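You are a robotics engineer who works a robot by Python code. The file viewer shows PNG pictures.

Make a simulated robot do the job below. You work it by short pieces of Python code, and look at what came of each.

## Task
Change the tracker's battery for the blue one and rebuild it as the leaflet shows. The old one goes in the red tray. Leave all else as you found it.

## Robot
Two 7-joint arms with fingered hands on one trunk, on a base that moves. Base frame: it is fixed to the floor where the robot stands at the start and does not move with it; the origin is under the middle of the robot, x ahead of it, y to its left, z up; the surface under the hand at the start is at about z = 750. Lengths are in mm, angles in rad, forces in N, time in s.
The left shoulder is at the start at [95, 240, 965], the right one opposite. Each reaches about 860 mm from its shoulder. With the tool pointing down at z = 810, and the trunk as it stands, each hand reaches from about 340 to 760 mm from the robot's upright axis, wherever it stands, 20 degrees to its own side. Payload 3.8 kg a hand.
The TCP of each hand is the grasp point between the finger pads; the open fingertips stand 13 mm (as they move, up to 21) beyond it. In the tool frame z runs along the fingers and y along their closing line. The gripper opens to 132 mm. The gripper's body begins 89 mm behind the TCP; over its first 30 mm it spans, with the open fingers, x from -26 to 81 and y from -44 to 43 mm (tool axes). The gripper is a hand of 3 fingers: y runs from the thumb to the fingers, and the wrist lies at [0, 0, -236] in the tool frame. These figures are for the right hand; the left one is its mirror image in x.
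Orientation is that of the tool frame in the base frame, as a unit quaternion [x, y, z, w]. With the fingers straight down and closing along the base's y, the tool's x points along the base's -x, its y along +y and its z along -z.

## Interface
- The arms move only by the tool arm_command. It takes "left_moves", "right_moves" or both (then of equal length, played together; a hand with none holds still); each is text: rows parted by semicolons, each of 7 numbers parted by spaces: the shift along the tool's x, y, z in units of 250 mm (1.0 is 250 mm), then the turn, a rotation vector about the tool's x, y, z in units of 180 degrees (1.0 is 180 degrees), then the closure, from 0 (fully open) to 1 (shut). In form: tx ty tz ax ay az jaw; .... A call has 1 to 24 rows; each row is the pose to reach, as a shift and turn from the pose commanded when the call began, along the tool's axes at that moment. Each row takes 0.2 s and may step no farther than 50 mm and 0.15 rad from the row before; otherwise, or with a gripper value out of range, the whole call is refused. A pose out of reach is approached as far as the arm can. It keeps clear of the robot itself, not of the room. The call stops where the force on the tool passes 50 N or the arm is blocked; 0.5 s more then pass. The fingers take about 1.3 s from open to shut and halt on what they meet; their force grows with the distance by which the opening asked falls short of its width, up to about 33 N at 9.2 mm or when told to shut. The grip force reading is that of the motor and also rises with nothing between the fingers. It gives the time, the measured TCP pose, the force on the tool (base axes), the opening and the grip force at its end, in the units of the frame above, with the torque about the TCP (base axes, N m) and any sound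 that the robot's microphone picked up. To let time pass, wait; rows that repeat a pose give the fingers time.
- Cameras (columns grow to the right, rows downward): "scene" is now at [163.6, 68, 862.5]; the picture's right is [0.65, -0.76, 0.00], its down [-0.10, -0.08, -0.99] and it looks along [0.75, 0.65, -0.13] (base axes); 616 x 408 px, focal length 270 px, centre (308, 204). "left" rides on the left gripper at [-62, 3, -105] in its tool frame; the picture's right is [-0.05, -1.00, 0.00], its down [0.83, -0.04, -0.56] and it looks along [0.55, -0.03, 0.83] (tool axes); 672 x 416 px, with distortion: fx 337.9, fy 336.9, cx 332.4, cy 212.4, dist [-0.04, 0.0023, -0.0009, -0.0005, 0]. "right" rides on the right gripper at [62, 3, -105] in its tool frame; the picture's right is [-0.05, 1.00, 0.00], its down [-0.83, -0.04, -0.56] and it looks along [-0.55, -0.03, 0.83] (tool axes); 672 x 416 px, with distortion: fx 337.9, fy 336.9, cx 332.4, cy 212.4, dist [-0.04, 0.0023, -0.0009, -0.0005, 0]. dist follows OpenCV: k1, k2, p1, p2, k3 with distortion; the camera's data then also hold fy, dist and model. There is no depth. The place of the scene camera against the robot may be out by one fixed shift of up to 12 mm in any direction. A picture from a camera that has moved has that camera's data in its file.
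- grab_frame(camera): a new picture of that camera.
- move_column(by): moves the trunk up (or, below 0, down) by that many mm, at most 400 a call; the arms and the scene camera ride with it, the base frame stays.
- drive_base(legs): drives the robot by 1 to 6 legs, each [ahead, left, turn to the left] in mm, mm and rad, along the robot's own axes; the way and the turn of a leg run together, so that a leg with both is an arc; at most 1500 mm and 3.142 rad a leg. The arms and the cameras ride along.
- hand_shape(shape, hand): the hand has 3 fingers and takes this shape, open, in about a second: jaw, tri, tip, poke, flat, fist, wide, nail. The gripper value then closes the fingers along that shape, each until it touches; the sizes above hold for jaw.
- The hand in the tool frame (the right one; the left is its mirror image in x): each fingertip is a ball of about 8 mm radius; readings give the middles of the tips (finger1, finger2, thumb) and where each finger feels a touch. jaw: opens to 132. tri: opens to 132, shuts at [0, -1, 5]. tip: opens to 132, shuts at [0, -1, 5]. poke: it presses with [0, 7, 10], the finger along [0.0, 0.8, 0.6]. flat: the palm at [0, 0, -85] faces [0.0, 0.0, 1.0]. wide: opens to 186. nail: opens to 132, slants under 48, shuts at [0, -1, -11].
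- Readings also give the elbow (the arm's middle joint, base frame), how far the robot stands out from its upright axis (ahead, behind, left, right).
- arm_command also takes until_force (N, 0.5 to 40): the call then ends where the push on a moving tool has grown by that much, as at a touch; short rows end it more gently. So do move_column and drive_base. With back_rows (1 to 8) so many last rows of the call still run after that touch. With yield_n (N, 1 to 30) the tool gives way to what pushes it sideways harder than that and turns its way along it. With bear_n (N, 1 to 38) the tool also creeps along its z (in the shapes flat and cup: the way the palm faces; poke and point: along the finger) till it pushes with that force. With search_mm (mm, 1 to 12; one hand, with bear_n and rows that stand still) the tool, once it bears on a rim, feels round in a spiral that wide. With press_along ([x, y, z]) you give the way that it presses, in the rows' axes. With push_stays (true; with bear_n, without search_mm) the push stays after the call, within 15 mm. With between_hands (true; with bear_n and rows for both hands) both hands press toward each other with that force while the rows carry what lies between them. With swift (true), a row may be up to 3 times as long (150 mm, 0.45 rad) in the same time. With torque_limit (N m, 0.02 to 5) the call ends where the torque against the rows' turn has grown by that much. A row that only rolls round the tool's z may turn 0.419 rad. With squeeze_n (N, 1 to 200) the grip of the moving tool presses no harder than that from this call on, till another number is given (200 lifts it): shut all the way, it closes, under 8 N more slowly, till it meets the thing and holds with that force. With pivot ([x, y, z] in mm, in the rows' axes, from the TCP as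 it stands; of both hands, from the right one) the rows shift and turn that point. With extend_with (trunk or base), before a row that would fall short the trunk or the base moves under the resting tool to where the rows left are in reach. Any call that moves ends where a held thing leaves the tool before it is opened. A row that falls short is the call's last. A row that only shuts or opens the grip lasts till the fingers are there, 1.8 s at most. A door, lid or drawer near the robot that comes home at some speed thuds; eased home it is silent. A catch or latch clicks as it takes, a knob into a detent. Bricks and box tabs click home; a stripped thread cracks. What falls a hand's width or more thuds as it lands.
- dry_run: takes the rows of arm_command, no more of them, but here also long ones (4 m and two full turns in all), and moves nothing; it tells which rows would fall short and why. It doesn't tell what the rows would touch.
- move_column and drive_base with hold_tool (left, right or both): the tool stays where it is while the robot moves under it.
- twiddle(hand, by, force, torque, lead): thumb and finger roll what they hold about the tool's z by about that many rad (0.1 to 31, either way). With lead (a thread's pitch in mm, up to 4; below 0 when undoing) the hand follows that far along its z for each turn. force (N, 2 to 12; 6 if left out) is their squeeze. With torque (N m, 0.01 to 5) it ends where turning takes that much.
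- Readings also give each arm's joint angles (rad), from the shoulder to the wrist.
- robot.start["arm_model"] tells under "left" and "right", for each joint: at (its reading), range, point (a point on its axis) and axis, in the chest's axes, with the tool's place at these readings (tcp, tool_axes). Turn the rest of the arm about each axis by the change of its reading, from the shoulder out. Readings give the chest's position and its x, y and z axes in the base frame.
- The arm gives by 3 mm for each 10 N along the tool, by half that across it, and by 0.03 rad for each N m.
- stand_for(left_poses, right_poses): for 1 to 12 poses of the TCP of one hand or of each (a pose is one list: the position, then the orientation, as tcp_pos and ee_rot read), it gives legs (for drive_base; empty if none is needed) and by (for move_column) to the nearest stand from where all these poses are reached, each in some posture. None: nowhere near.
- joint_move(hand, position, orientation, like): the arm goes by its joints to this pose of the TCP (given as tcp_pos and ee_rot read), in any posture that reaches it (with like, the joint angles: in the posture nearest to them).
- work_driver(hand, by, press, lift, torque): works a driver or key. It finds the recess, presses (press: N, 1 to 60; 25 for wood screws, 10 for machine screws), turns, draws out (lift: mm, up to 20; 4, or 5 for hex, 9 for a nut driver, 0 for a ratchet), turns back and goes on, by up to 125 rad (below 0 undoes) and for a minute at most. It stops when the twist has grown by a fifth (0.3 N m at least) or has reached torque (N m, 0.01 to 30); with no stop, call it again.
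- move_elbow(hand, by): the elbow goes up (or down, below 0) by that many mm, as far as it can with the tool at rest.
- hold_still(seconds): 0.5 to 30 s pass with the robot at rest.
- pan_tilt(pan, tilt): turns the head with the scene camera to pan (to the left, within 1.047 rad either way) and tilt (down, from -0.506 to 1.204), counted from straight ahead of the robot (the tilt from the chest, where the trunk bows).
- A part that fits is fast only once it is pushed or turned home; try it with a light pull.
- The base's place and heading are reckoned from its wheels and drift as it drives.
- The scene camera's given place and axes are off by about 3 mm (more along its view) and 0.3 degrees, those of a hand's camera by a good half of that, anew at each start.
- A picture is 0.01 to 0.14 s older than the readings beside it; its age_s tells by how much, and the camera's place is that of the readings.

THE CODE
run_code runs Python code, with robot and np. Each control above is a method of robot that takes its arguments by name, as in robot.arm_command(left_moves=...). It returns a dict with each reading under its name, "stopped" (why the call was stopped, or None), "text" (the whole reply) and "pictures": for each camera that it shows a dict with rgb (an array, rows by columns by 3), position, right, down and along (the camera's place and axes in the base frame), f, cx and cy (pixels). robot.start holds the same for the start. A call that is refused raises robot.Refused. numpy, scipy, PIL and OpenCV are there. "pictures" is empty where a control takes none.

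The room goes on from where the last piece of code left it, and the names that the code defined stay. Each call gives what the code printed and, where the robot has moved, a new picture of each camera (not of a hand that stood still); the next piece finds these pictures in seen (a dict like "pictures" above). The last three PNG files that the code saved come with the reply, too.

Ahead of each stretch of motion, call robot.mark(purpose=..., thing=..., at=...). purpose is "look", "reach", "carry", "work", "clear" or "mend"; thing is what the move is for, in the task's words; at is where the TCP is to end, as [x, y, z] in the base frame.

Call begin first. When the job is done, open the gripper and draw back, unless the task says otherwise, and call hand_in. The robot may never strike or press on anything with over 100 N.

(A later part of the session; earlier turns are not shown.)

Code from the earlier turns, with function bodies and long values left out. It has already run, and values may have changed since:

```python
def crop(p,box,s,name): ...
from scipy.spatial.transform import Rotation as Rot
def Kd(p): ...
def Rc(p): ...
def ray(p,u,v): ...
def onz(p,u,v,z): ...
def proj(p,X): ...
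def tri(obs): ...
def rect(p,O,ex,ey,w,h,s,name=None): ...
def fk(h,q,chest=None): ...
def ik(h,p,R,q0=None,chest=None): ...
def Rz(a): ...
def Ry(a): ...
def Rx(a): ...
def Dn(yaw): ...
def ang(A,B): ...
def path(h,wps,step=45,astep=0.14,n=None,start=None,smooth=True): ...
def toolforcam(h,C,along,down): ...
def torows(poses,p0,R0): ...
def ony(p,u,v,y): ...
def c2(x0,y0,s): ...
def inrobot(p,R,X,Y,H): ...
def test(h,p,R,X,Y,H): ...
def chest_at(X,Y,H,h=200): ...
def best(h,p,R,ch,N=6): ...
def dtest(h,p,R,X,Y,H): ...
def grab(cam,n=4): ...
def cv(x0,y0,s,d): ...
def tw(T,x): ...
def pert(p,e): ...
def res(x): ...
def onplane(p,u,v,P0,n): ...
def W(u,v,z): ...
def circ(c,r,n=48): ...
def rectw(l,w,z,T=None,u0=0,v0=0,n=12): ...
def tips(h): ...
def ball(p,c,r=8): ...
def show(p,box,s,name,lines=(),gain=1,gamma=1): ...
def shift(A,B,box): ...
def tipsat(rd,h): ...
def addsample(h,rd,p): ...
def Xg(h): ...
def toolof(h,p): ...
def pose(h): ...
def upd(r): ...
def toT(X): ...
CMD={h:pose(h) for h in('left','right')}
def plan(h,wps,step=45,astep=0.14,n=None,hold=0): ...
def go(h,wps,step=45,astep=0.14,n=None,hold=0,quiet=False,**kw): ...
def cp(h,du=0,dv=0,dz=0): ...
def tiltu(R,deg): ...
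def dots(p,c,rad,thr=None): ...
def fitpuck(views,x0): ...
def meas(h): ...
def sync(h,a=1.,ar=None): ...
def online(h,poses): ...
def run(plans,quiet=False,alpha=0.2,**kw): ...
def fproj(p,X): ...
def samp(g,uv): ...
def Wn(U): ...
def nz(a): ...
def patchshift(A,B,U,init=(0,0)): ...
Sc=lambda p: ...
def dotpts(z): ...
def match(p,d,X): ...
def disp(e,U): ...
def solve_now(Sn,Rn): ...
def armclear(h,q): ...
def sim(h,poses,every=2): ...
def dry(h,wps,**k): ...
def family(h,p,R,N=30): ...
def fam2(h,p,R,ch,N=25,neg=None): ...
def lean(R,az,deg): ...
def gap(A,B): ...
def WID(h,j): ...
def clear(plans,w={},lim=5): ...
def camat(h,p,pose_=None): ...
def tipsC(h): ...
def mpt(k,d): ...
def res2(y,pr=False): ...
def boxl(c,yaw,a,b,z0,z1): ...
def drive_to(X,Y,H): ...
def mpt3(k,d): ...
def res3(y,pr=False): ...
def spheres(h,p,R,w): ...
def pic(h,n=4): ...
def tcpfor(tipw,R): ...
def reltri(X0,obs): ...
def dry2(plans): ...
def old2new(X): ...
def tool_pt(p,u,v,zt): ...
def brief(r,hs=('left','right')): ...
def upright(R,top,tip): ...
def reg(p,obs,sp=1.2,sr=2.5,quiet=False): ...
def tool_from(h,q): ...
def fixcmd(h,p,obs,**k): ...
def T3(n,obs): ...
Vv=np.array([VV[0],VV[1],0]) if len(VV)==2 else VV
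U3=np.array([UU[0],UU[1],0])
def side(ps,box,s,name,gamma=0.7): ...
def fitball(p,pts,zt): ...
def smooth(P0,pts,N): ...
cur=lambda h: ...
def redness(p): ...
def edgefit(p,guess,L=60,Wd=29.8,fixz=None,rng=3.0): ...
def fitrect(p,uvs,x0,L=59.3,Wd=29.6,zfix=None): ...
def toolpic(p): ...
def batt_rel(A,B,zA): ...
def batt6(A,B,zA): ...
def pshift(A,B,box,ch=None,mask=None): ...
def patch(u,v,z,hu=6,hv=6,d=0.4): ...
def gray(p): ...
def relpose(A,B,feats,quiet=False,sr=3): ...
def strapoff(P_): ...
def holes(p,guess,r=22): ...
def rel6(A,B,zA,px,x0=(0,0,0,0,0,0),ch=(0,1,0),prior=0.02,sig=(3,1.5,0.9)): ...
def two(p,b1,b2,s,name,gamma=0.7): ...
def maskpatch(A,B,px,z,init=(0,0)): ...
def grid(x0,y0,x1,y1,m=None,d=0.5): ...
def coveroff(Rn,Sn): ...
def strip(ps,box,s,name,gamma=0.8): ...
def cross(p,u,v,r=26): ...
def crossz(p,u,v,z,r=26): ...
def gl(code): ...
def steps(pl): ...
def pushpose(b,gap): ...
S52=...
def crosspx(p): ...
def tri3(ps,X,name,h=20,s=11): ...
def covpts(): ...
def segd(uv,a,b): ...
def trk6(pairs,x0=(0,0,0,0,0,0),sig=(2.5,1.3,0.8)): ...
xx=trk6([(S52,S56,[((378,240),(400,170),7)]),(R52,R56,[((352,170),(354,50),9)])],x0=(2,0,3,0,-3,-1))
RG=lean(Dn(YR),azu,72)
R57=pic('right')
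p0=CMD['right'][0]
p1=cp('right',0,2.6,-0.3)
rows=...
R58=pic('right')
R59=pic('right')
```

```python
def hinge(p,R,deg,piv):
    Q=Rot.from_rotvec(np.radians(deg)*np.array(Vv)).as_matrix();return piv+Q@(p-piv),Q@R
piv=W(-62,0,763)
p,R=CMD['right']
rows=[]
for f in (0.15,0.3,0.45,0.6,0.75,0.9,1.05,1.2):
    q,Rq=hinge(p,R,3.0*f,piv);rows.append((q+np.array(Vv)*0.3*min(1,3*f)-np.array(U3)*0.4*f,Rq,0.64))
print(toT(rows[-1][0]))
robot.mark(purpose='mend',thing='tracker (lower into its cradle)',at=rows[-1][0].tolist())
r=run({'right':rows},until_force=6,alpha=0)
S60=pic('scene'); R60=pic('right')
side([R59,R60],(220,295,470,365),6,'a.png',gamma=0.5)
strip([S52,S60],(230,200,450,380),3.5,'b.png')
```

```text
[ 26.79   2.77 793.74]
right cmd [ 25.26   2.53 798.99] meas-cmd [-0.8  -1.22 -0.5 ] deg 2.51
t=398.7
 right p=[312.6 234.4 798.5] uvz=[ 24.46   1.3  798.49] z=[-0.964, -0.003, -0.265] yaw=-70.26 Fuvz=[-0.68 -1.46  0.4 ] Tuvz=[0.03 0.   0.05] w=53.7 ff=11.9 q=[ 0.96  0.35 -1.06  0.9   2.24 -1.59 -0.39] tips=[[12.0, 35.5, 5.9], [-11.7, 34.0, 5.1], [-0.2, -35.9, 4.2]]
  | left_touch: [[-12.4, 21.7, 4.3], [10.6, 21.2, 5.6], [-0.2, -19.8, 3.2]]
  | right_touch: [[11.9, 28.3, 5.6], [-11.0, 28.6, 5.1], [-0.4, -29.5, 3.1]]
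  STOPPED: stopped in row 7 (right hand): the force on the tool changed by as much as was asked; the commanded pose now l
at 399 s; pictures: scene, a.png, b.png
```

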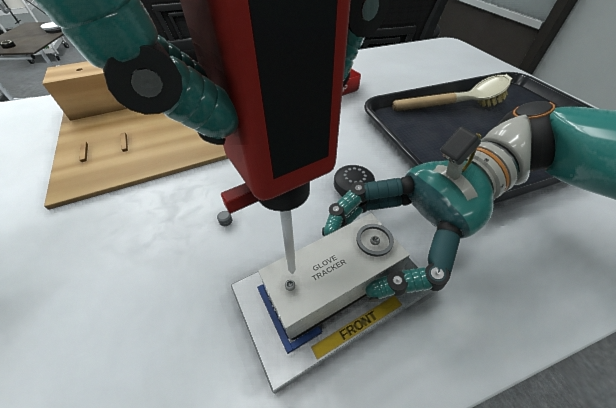

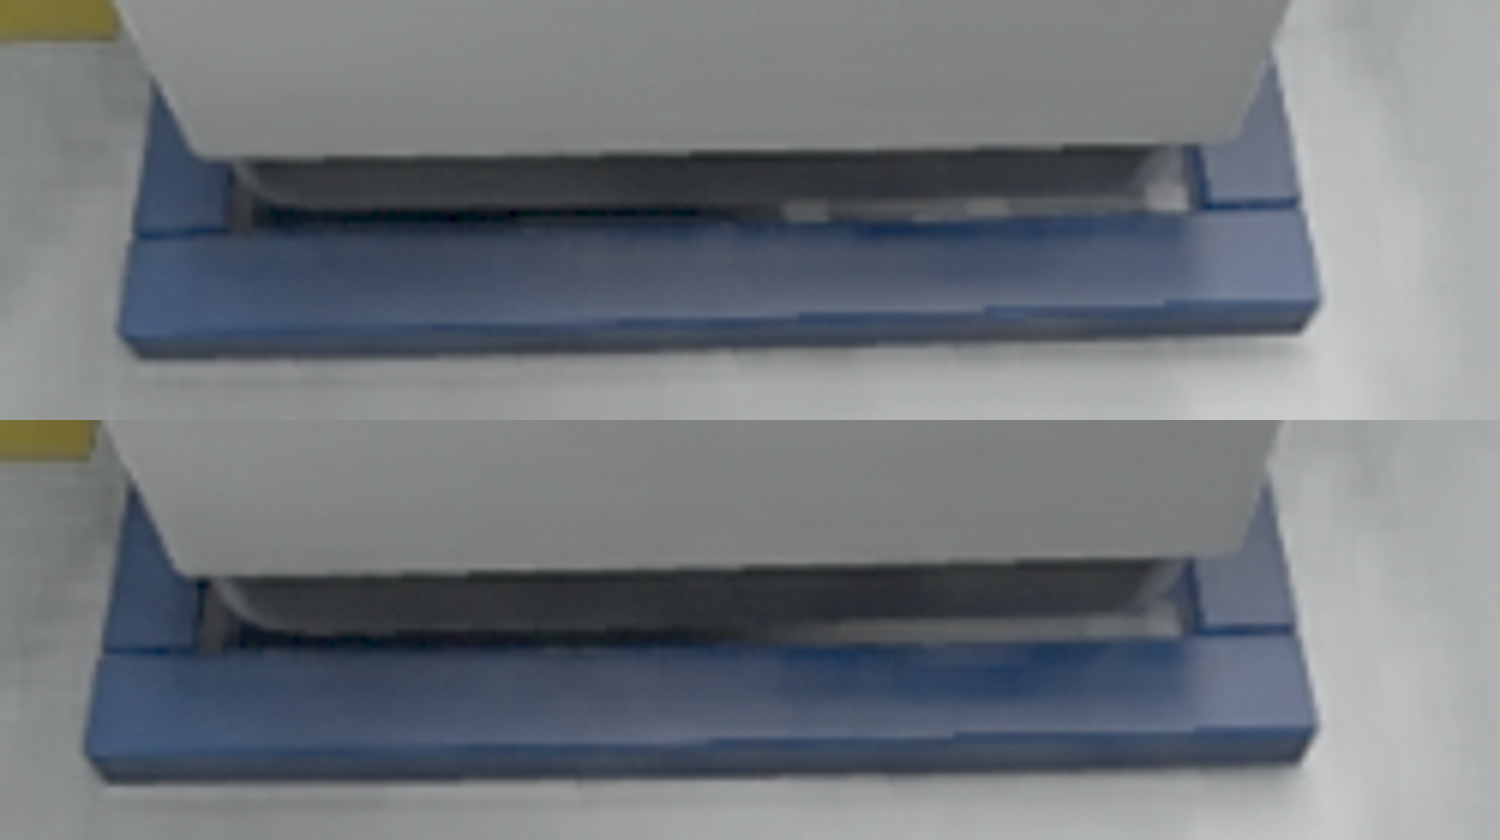

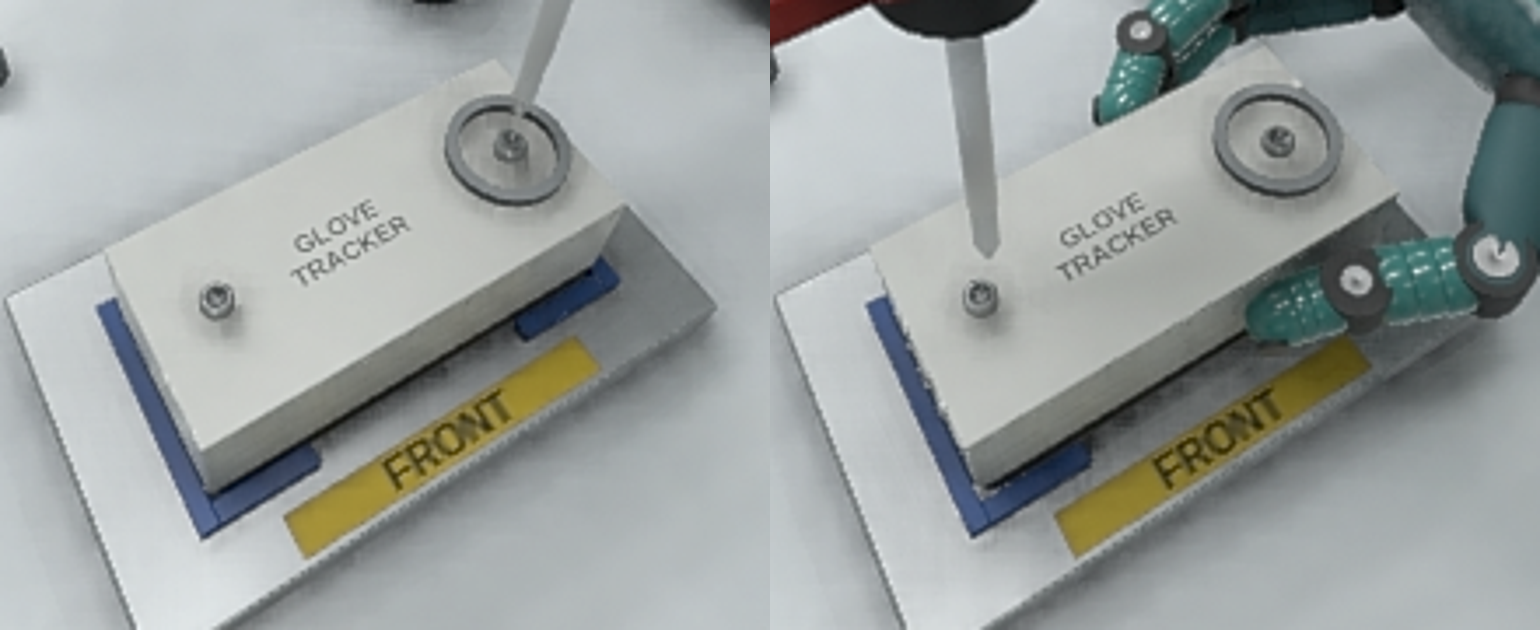

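```python
R60=pic('right',10)
two(R60,(228,295,288,355),(395,295,455,355),13,'a.png',gamma=0.45)
print(r['text'])
x60=trk6([(S52,S60,[((378,240),(400,170),7),((285,275),(285,200),8),((325,235),(360,205),9),((375,290),(440,272),12)])],x0=xx)
```

```text
t: 398.7
left_tcp_pos: [291.1, 299.5, 996.4]
left_ee_rot: [-0.173, 0.985, 0.01, -0.013]
left_wrist_force: [0.2, -0.3, -3.8]
left_ft_torque: [-0.01, -0.02, 0.01]
left_grip_width: 37.4
left_finger_force: 32.8
left_shape: jaw
left_fingertips: [[-12.6, 28.0, 5.3], [12.1, 27.1, 4.9], [0.4, -25.4, 2.4]]
left_touch: [[-12.4, 21.7, 4.3], [10.6, 21.2, 5.6], [-0.2, -19.8, 3.2]]
left_joint angles: [1.497, 0.81, -1.044, 2.3, -1.456, 1.709, 1.084]
left_elbow: [472.1, 533.2, 1186.0]
right_tcp_pos: [312.5, 232.6, 799.1]
right_ee_rot: [0.465, 0.645, 0.358, -0.49]
right_wrist_force: [-1.6, 0.2, 0.4]
right_ft_torque: [0.01, -0.03, 0.05]
right_grip_width: 53.7
right_finger_force: 11.9
right_shape: jaw
right_fingertips: [[12.0, 35.5, 5.9], [-11.7, 34.0, 5.1], [-0.2, -35.9, 4.2]]
right_touch: [[11.9, 28.3, 5.6], [-11.0, 28.6, 5.1], [-0.4, -29.5, 3.1]]
right_joint angles: [0.963, 0.353, -1.061, 0.895, 2.243, -1.59, -0.387]
right_elbow: [110.6, -11.2, 982.2]
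right joints allow a turn about the tool's z of: [3.491, -2.618]
trunk travel left (down, up): [-479.0, 3.0]
robot x, y, heading: [14.5, 368.4, -0.506]
stands out: [550.0, 280.0, 433.0, 359.0]
chest position: [-1.9, 375.9, 1181.1]
chest axes: [[0.8664, -0.4806, -0.1355], [0.4851, 0.8745, 0.0], [0.1185, -0.0658, 0.9908]]
head pan, tilt: [0.302, 0.852]
stopped in row 7 (right hand): the force on the tool changed by as much as was asked; the commanded pose now lies on the row's line, as far along as the tool got
x [ 1.77  0.39  0.73 -1.13 -2.6  -0.2 ] err 0.276
[-62. -26.] [ 1.73  0.59 -1.56]
[-62.  26.] [ 1.94  0.58 -2.59]
[ 62. -26.] [1.6  0.21 4.06]
[62. 26.] [1.81 0.2  3.03]
at 399 s; pictures: a.png
```

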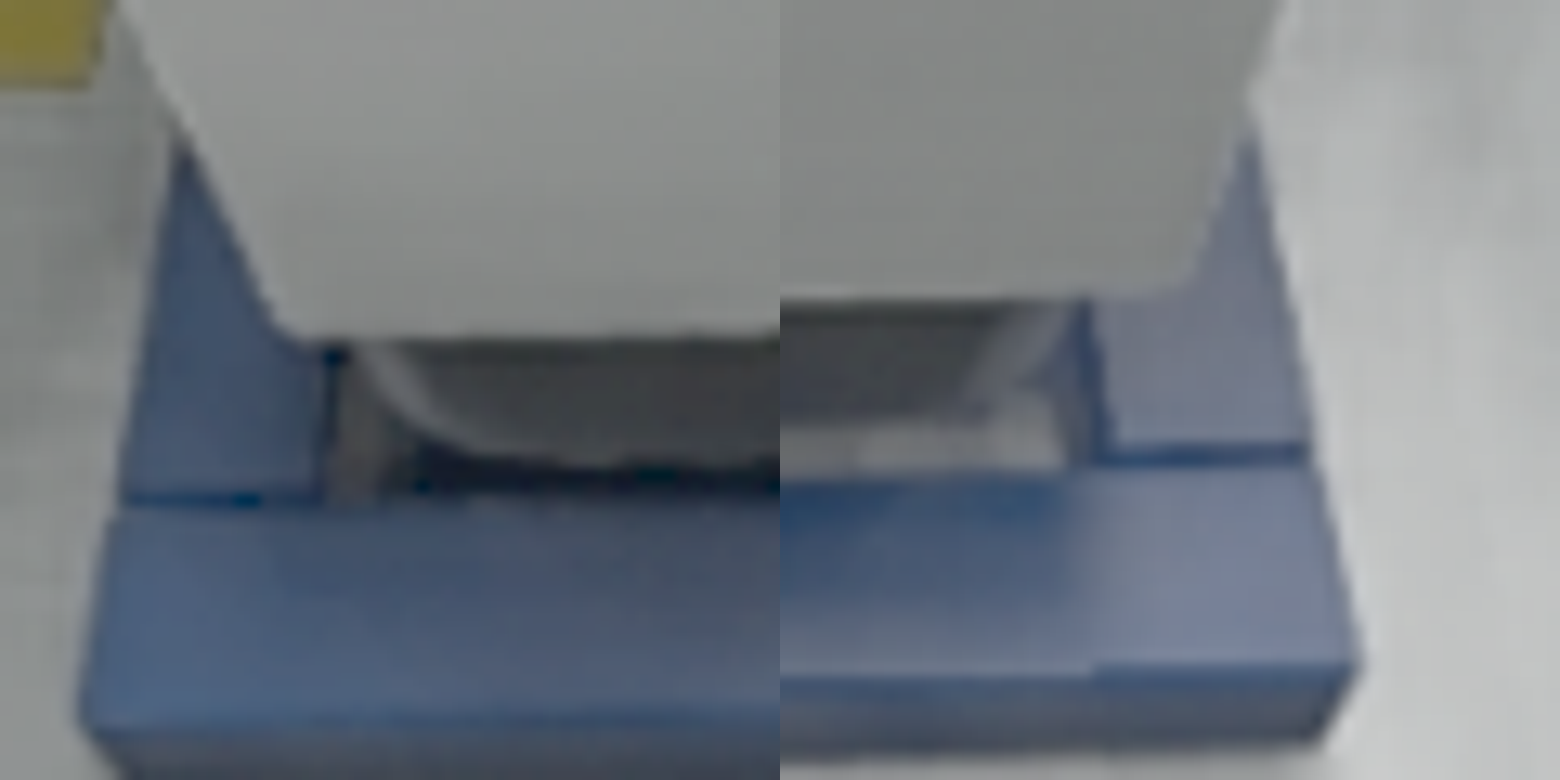

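```python
sync('right',0,1.0)
p,R=CMD['right'];RG2=R
rows=[(cp('right',du,0,dz),R,0.64) for du,dz in [(0.1,-0.6),(0.3,-1.3),(0.5,-2.1),(0.8,-3),(1.1,-4),(1.4,-5),(1.5,-6)]]
robot.mark(purpose='mend',thing='tracker (lower into its cradle)',at=rows[-2][0].tolist())
r=run({'right':rows},until_force=5,alpha=0)
S61=pic('scene'); R61=pic('right',6)
side([R60,R61],(220,295,470,365),6,'a.png',gamma=0.5)
strip([S52,S61],(230,200,450,380),3.5,'b.png')
```

```text
right cmd [ 25.33   2.53 798.56] meas-cmd [ 0.18 -1.32  0.03] deg 0.41
t=400.2
 right p=[312.8 233.3 798.6] uvz=[ 25.51   1.21 798.6 ] z=[-0.966, -0.001, -0.26] yaw=-71.14 Fuvz=[-0.96 -1.69  1.1 ] Tuvz=[ 0.08 -0.01  0.06] w=53.7 ff=11.7 q=[ 0.96  0.35 -1.06  0.89  2.24 -1.59 -0.39] tips=[[12.0, 35.5, 5.9], [-11.7, 34.0, 5.1], [-0.2, -35.9, 4.2]]
  | left_touch: [[-11.8, 21.5, 5.3], [11.3, 22.1, 4.1], [0.1, -20.7, 2.8]]
  | right_touch: [[12.2, 29.1, 4.8], [-9.9, 28.0, 4.8], [-0.3, -29.4, 4.0]]
  STOPPED: stopped in row 5 (right hand): the force on the tool changed by as much as was asked; the commanded pose now l
at 400 s; pictures: scene, a.png, b.png
```

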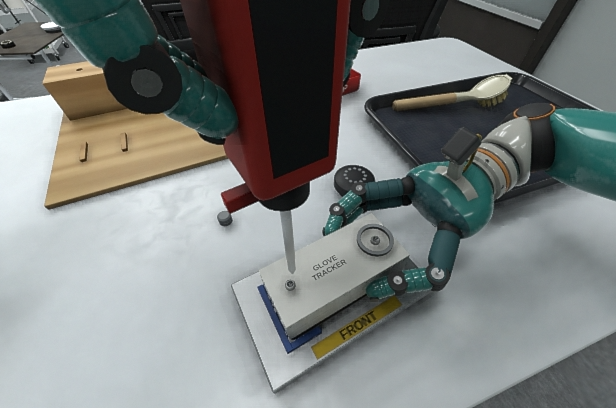

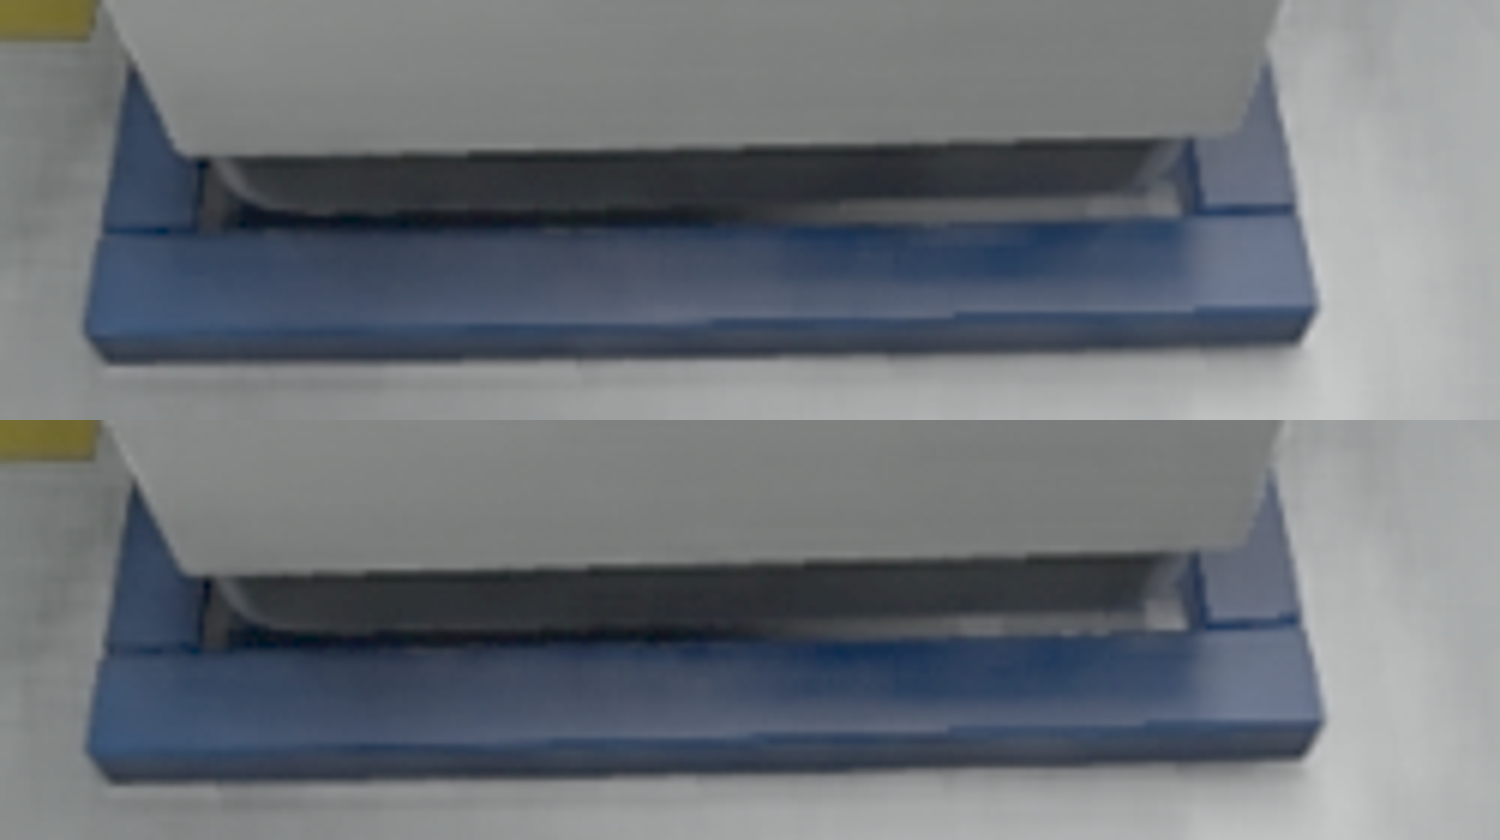

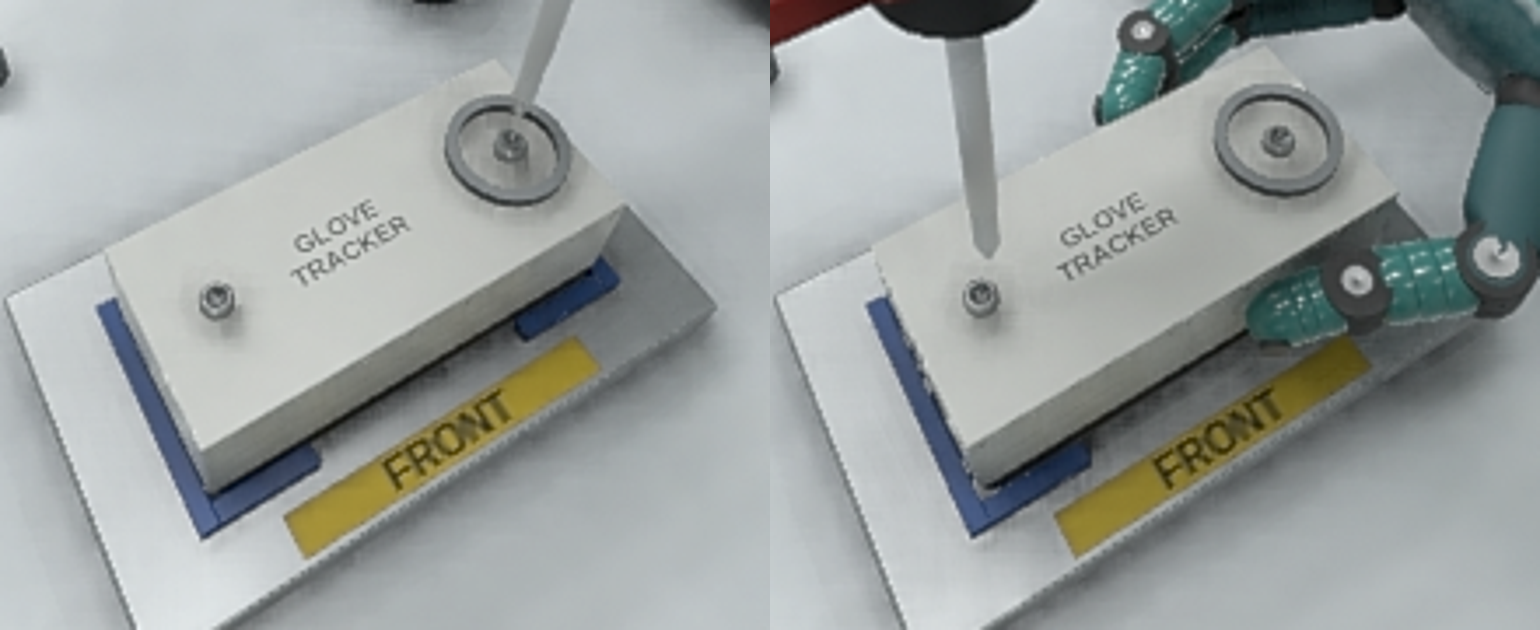

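```python
g=robot.grab_frame(camera='right');print([k for k in g.keys()])
def ft(h,n=16):
    Fs=[];Ts=[]
    for i in range(n):
        g=robot.grab_frame(camera=h);Fs.append(g[h+'_wrist_force']);Ts.append(g[h+'_ft_torque'])
    B=np.array([U3,Vv,[0,0,1.]]);Fs=np.array(Fs)@B.T;Ts=np.array(Ts)@B.T
    print('F',Fs.mean(0).round(2),Fs.std(0).round(2),'T',(1000*Ts.mean(0)).round(0),(1000*Ts.std(0)).round(0));return Fs.mean(0),Ts.mean(0)
if 'right_wrist_force' in g: ft('right')
```

```text
['stopped', 'text', 'taken', 'pictures']
at 400 s; pictures: none, as the robot has not moved
```

```python
robot.mark(purpose='mend',thing='tracker (bear down lightly)',at=cp('right',0,0,-1.6).tolist())
r=go('right',[(cp('right',0.2,0,-1.6),CMD['right'][1],0.64)],n=2,hold=4,alpha=0)
print([l for l in r['text'].split('\n') if l.startswith('right_') and ('force' in l or 'torque' in l)])
R62=pic('right',6)
side([R61,R62],(220,295,470,365),6,'a.png',gamma=0.5)
```

```text
right cmd [ 25.53   2.53 796.96] meas-cmd [ 0.46 -0.9   1.78] deg 0.49
t=401.4
 right p=[313.3 233.  798.7] uvz=[ 25.99   1.62 798.74] z=[-0.966, -0.003, -0.257] yaw=-70.81 Fuvz=[-0.96 -2.28  5.44] Tuvz=[0.03 0.   0.04] w=53.7 ff=12.1 q=[ 0.96  0.35 -1.06  0.88  2.24 -1.6  -0.39] tips=[[12.3, 34.6, 5.8], [-11.7, 34.0, 5.1], [-0.2, -35.9, 4.2]]
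  | left_touch: [[-11.3, 22.4, 4.9], [11.1, 21.9, 4.8], [0.2, -20.7, 3.2]]
  | right_touch: [[11.1, 29.1, 4.8], [-10.6, 28.1, 5.1], [0.3, -28.8, 3.8]]
['right_wrist_force: [-3.3, 0.2, 4.9]', 'right_mean force: [-2.47, 0.22, 5.44]', 'right_ft_torque: [0.01, -0.03, 0.04]', 'right_finger_force: 12.1']
at 401 s; pictures: scene, a.png
```

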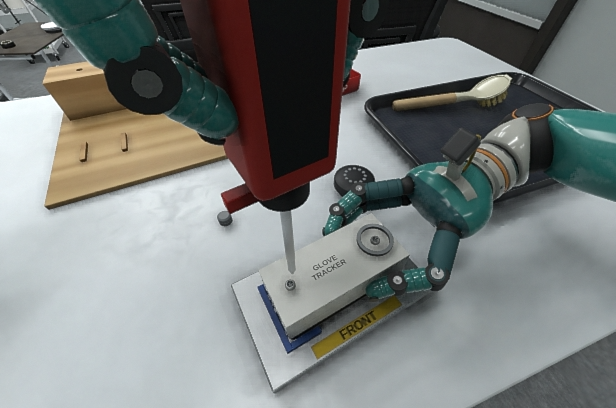

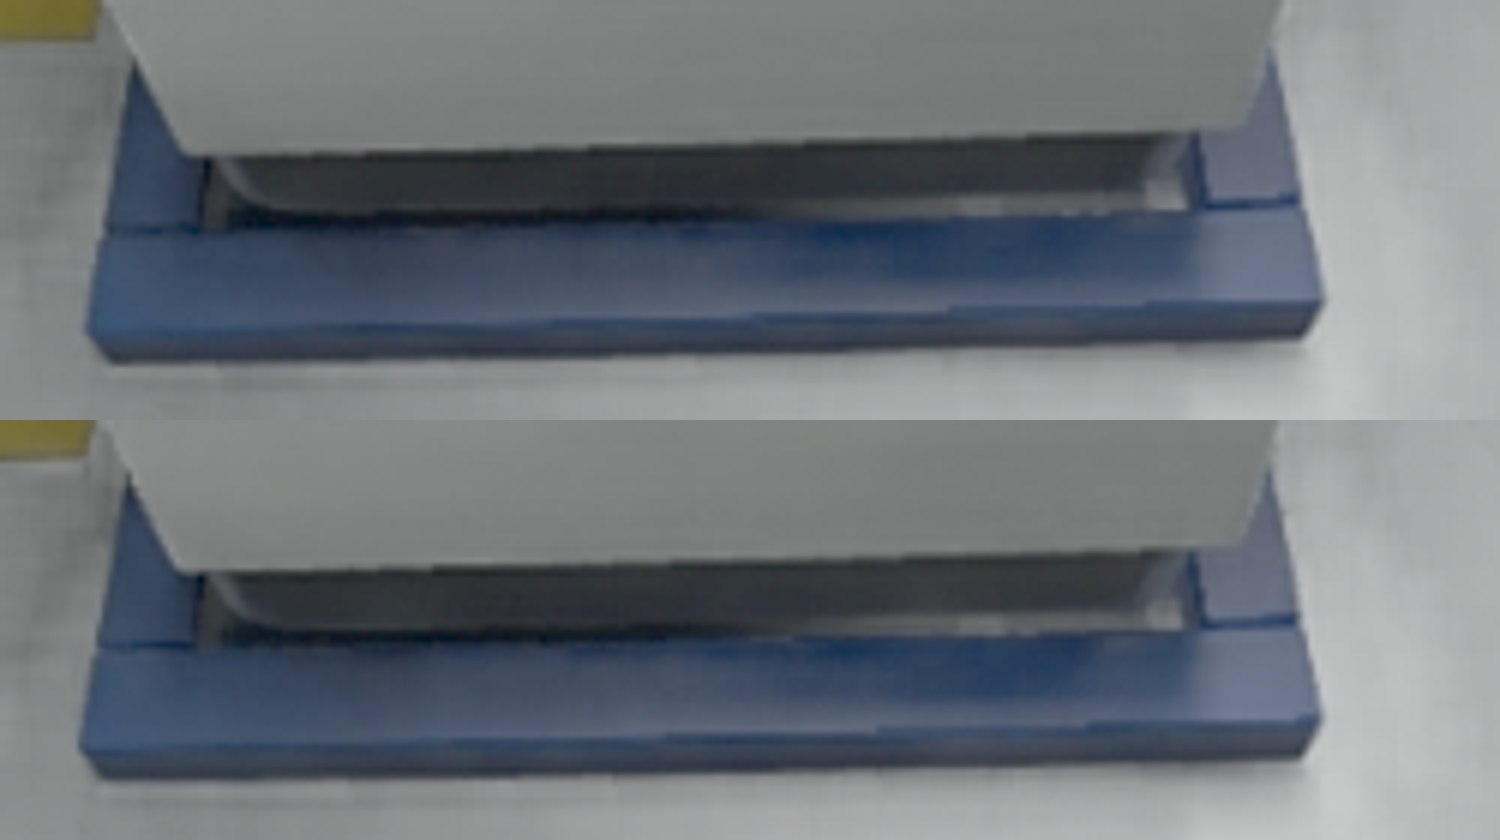

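```python
R=CMD['right'][1]
rows=[(cp('right',0,dv,dz),R,0.64) for dv,dz in [(-0.4,0.6),(-0.7,0.7),(-1.0,0.7),(-1.25,0.6),(-1.5,0.5),(-1.75,0.4),(-2.0,0.3),(-2.0,0.3),(-2.0,0.3)]]
robot.mark(purpose='mend',thing='tracker (slide into its cradle)',at=rows[-1][0].tolist())
r=run({'right':rows},alpha=0)
R63=pic('right',6)
side([R62,R63],(220,295,470,365),6,'a.png',gamma=0.5)
```

```text
right cmd [ 25.53   0.53 797.26] meas-cmd [0.28 0.62 1.3 ] deg 0.43
t=403.3
 right p=[312.8 233.  798.6] uvz=[ 25.81   1.14 798.57] z=[-0.966, -0.0, -0.259] yaw=-70.91 Fuvz=[-0.43  0.8   3.64] Tuvz=[0.02 0.02 0.01] w=53.7 ff=11.9 q=[ 0.96  0.35 -1.05  0.89  2.24 -1.59 -0.39] tips=[[12.4, 34.8, 4.7], [-11.7, 34.0, 5.1], [0.2, -34.7, 4.4]]
  | left_touch: [[-11.6, 21.5, 4.9], [11.5, 21.9, 4.8], [-0.5, -20.3, 2.9]]
  | right_touch: [[11.8, 28.5, 5.2], [-10.8, 29.5, 4.8], [0.2, -28.6, 5.0]]
at 403 s; pictures: scene, a.png
```

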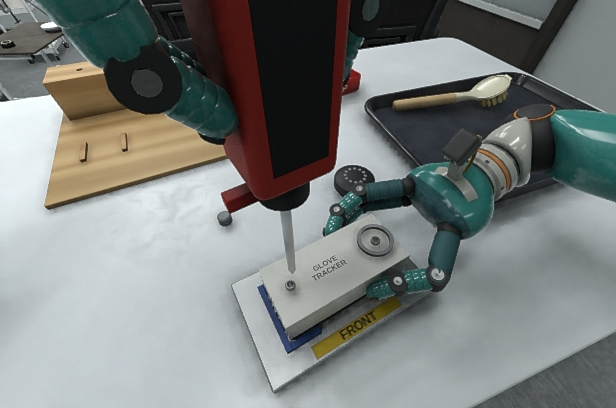

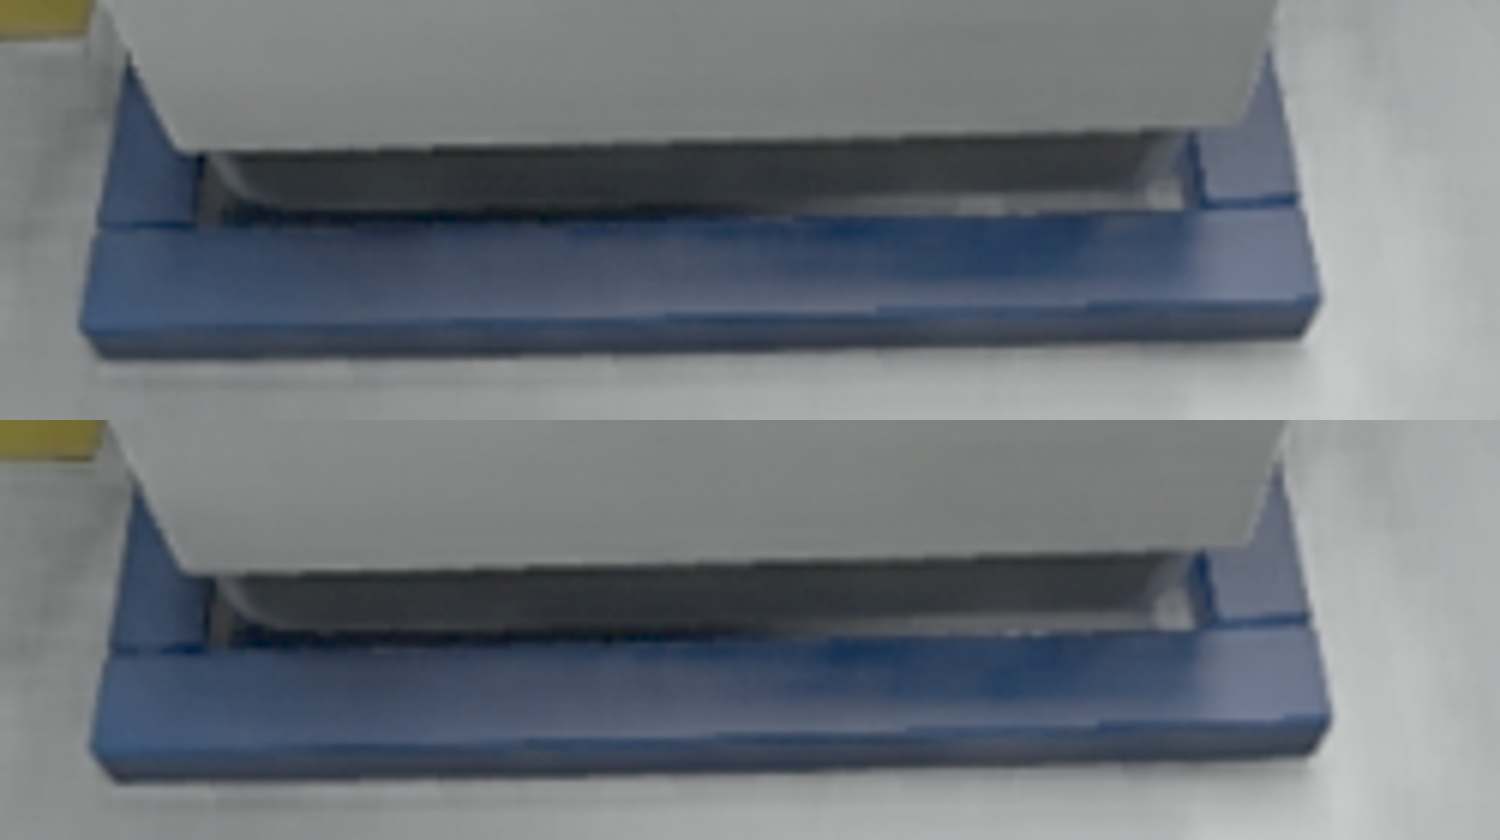

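```python
R=CMD['right'][1]
rows=[(cp('right',du,dv,dz),R,0.64) for du,dv,dz in [(-0.3,0.6,1.0),(-0.9,1.1,1.7),(-1.7,1.1,1.8),(-2.6,1.1,1.8),(-2.6,1.1,1.8),(-2.6,1.1,1.8),(-2.6,1.1,1.8)]]
robot.mark(purpose='mend',thing='tracker (push to the left wall of its cradle)',at=rows[-1][0].tolist())
r=run({'right':rows},alpha=0)
R64=pic('right',6);S64=pic('scene',6)
side([R63,R64],(220,295,470,365),6,'a.png',gamma=0.5)
strip([S52,S61,S64],(245,255,345,365),6,'b.png',gamma=0.6)
```

```text
right cmd [ 22.93   1.63 799.06] meas-cmd [ 1.31 -1.36 -1.4 ] deg 0.48
t=404.8
 right p=[311.5 234.3 797.7] uvz=[ 24.24   0.26 797.66] z=[-0.965, -0.001, -0.26] yaw=-71.68 Fuvz=[ 2.63 -0.33  0.25] Tuvz=[ 0.02 -0.04  0.01] w=53.7 ff=12.2 q=[ 0.96  0.35 -1.05  0.9   2.24 -1.59 -0.38] tips=[[12.4, 34.8, 4.7], [-11.7, 34.0, 5.1], [0.2, -34.7, 4.4]]
  | left_touch: [[-11.5, 21.8, 5.2], [10.6, 21.2, 5.0], [0.4, -20.8, 3.4]]
  | right_touch: [[12.1, 28.9, 4.8], [-10.4, 29.3, 4.3], [-0.1, -29.8, 3.4]]
at 405 s; pictures: scene, a.png, b.png
```

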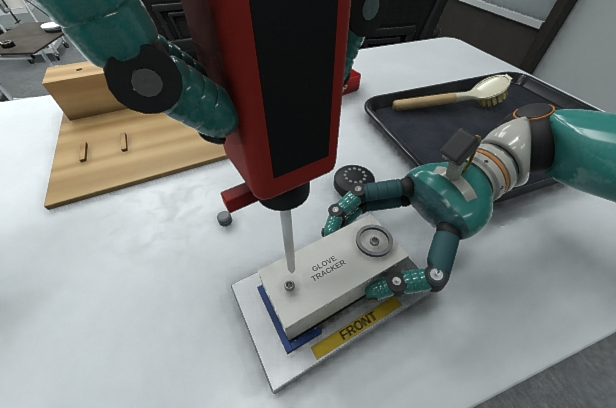

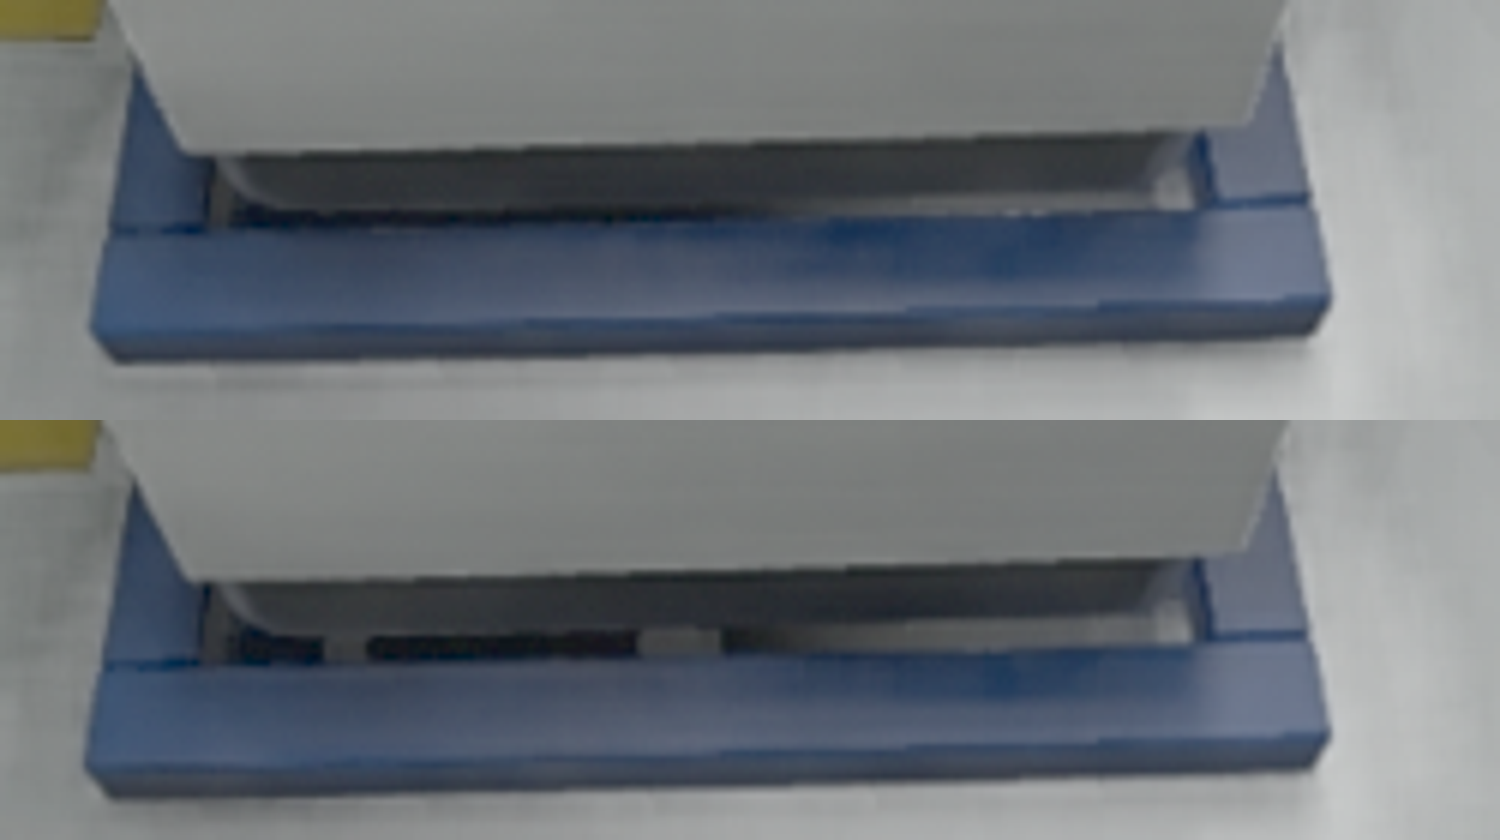

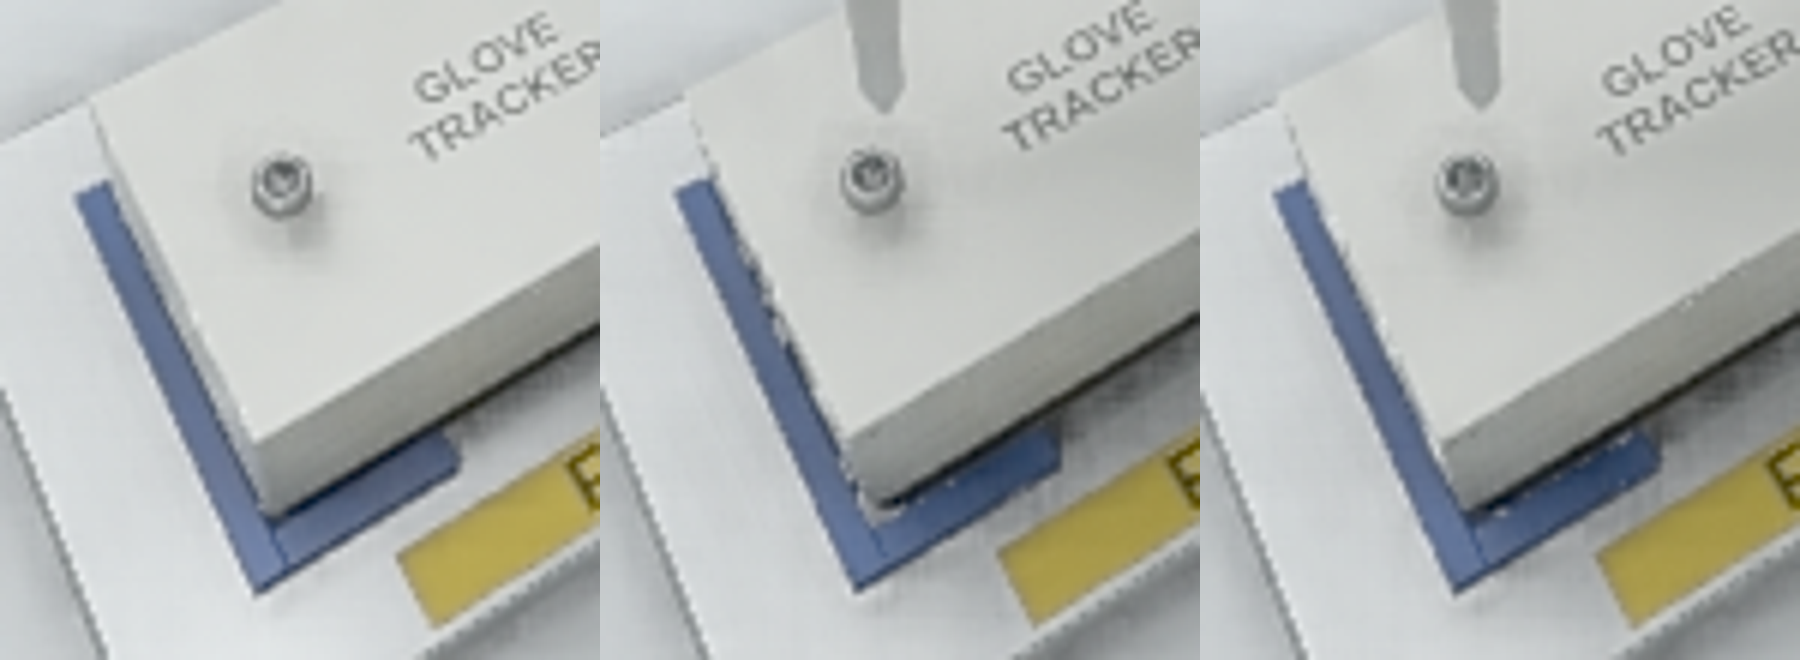

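```python
R=CMD['right'][1]
rows=[(cp('right',du,0,dz),R,0.64) for du,dz in [(0.1,-1.2),(0.4,-2.4),(0.8,-3.5),(1.3,-4.5),(1.8,-5.4),(2.1,-6.2),(2.1,-6.2),(2.1,-6.2),(2.1,-6.2)]]
robot.mark(purpose='mend',thing='tracker (lower into its cradle)',at=rows[-1][0].tolist())
r=run({'right':rows},alpha=0)
R65=pic('right',6);S65=pic('scene',6)
side([R64,R65],(220,295,470,365),6,'a.png',gamma=0.5)
strip([S52,S65],(230,200,450,380),3.5,'b.png')
x65=trk6([(S52,S65,[((378,240),(400,170),7),((285,275),(285,200),8),((325,235),(360,205),9),((375,290),(440,272),12)])])
```

```text
right cmd [ 25.03   1.63 792.86] meas-cmd [ 1.46 -0.86  0.73] deg 0.55
t=406.7
 right p=[312.7 232.3 793.6] uvz=[ 26.49   0.76 793.59] z=[-0.966, -0.0, -0.257] yaw=-71.07 Fuvz=[ 1.42 -0.59  2.53] Tuvz=[0.03 0.01 0.05] w=53.7 ff=11.8 q=[ 0.96  0.34 -1.05  0.86  2.24 -1.6  -0.4 ] tips=[[11.9, 34.3, 5.1], [-11.7, 34.0, 5.1], [0.7, -35.8, 3.8]]
  | left_touch: [[-12.0, 22.2, 5.0], [11.1, 21.5, 5.1], [-0.5, -19.8, 2.7]]
  | right_touch: [[12.1, 29.1, 5.1], [-10.4, 28.2, 5.0], [0.1, -29.1, 3.8]]
x [ 0.68  1.04 -1.77 -0.22 -0.13 -0.21] err 0.262
[-62. -26.] [ 0.58  1.28 -1.81]
[-62.  26.] [ 0.78  1.28 -2.01]
[ 62. -26.] [ 0.58  0.81 -1.53]
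[62. 26.] [ 0.78  0.81 -1.74]
at 407 s; pictures: scene, right, a.png, b.png
```

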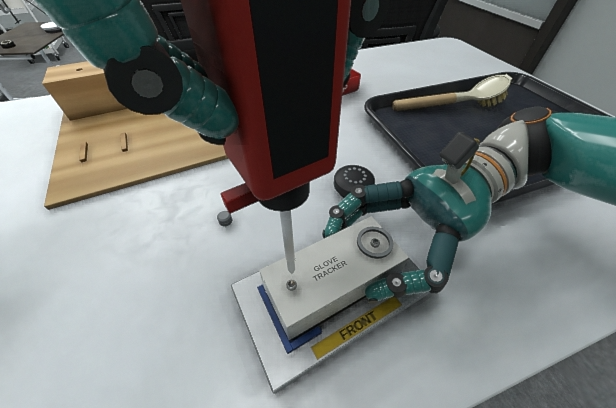

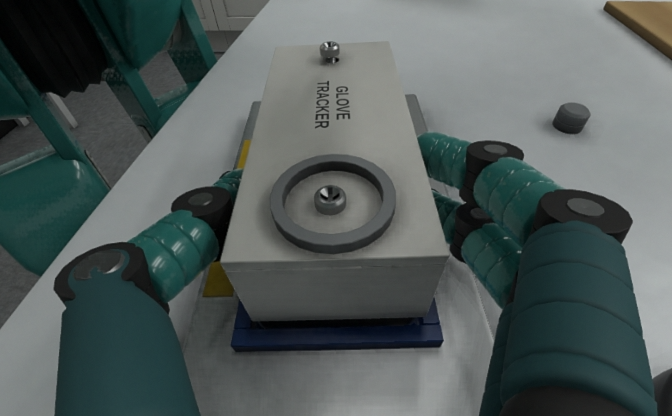

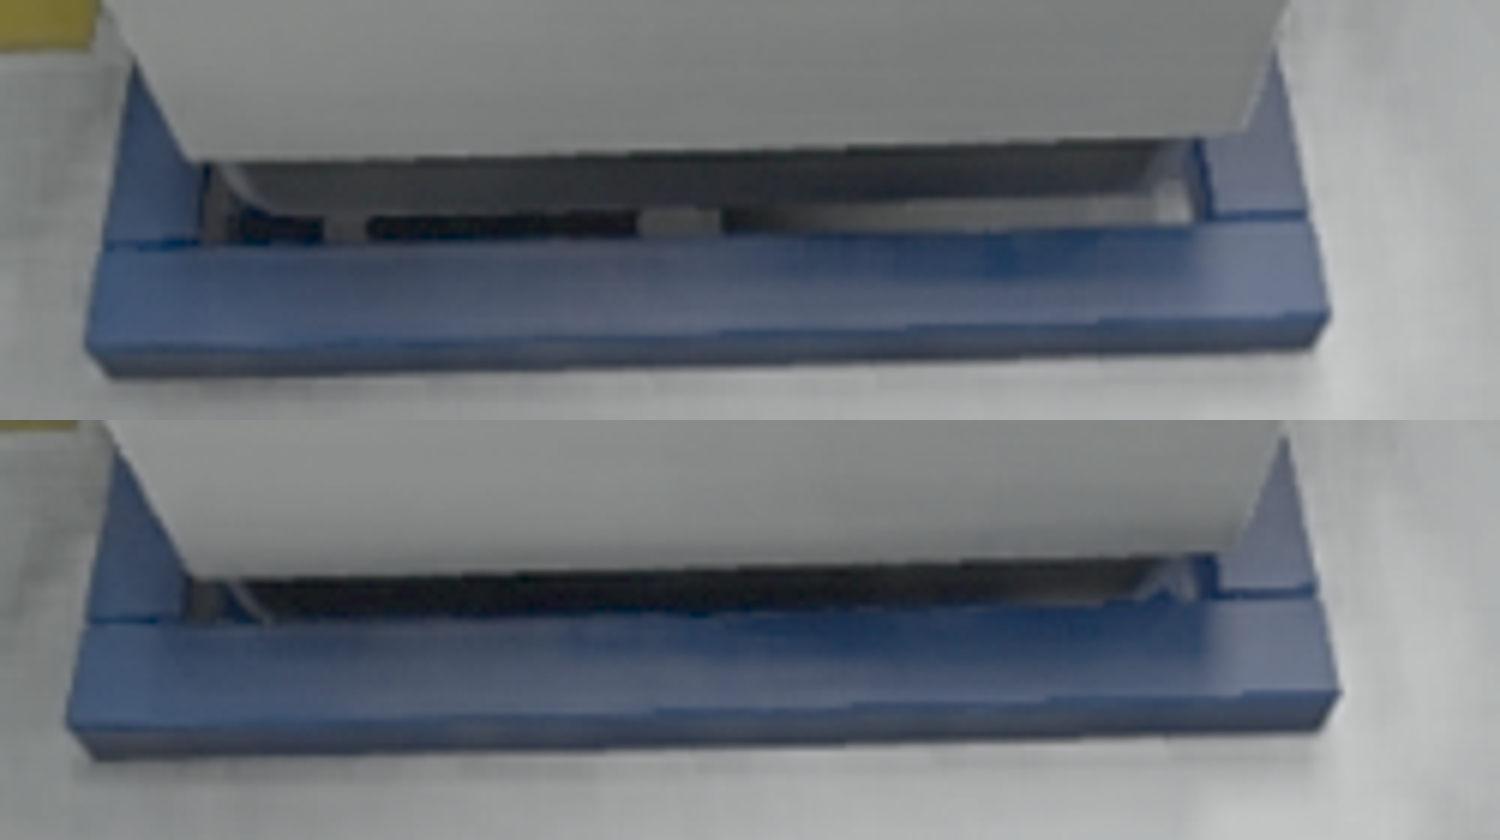

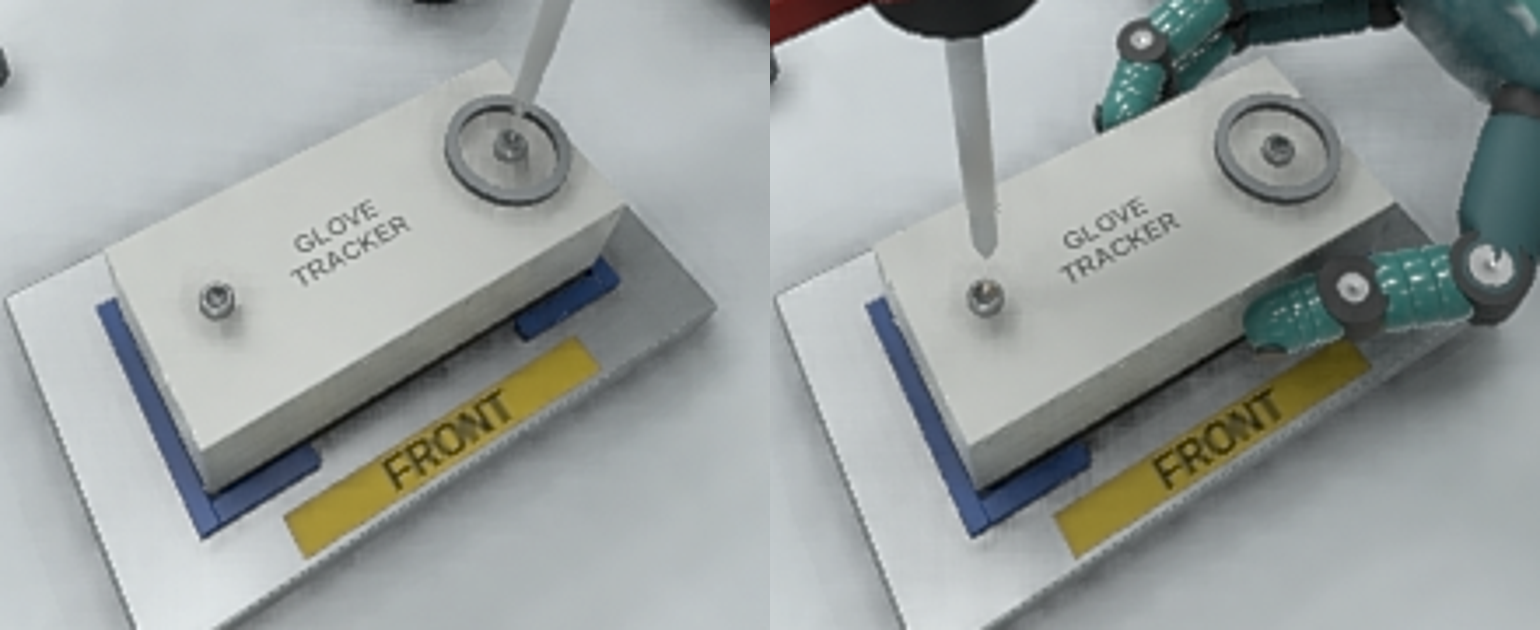

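```python
L65=pic('left',6)
XS=W(-46.4,0,817)
F=tri3([L65,R65,S65],W(-46.4,0,824),'a.png',h=26,s=10)
print(crosspx(L65))
```

```text
(np.float64(313.62050690604667), np.float64(343.93463125204465))
at 407 s; pictures: a.png
```

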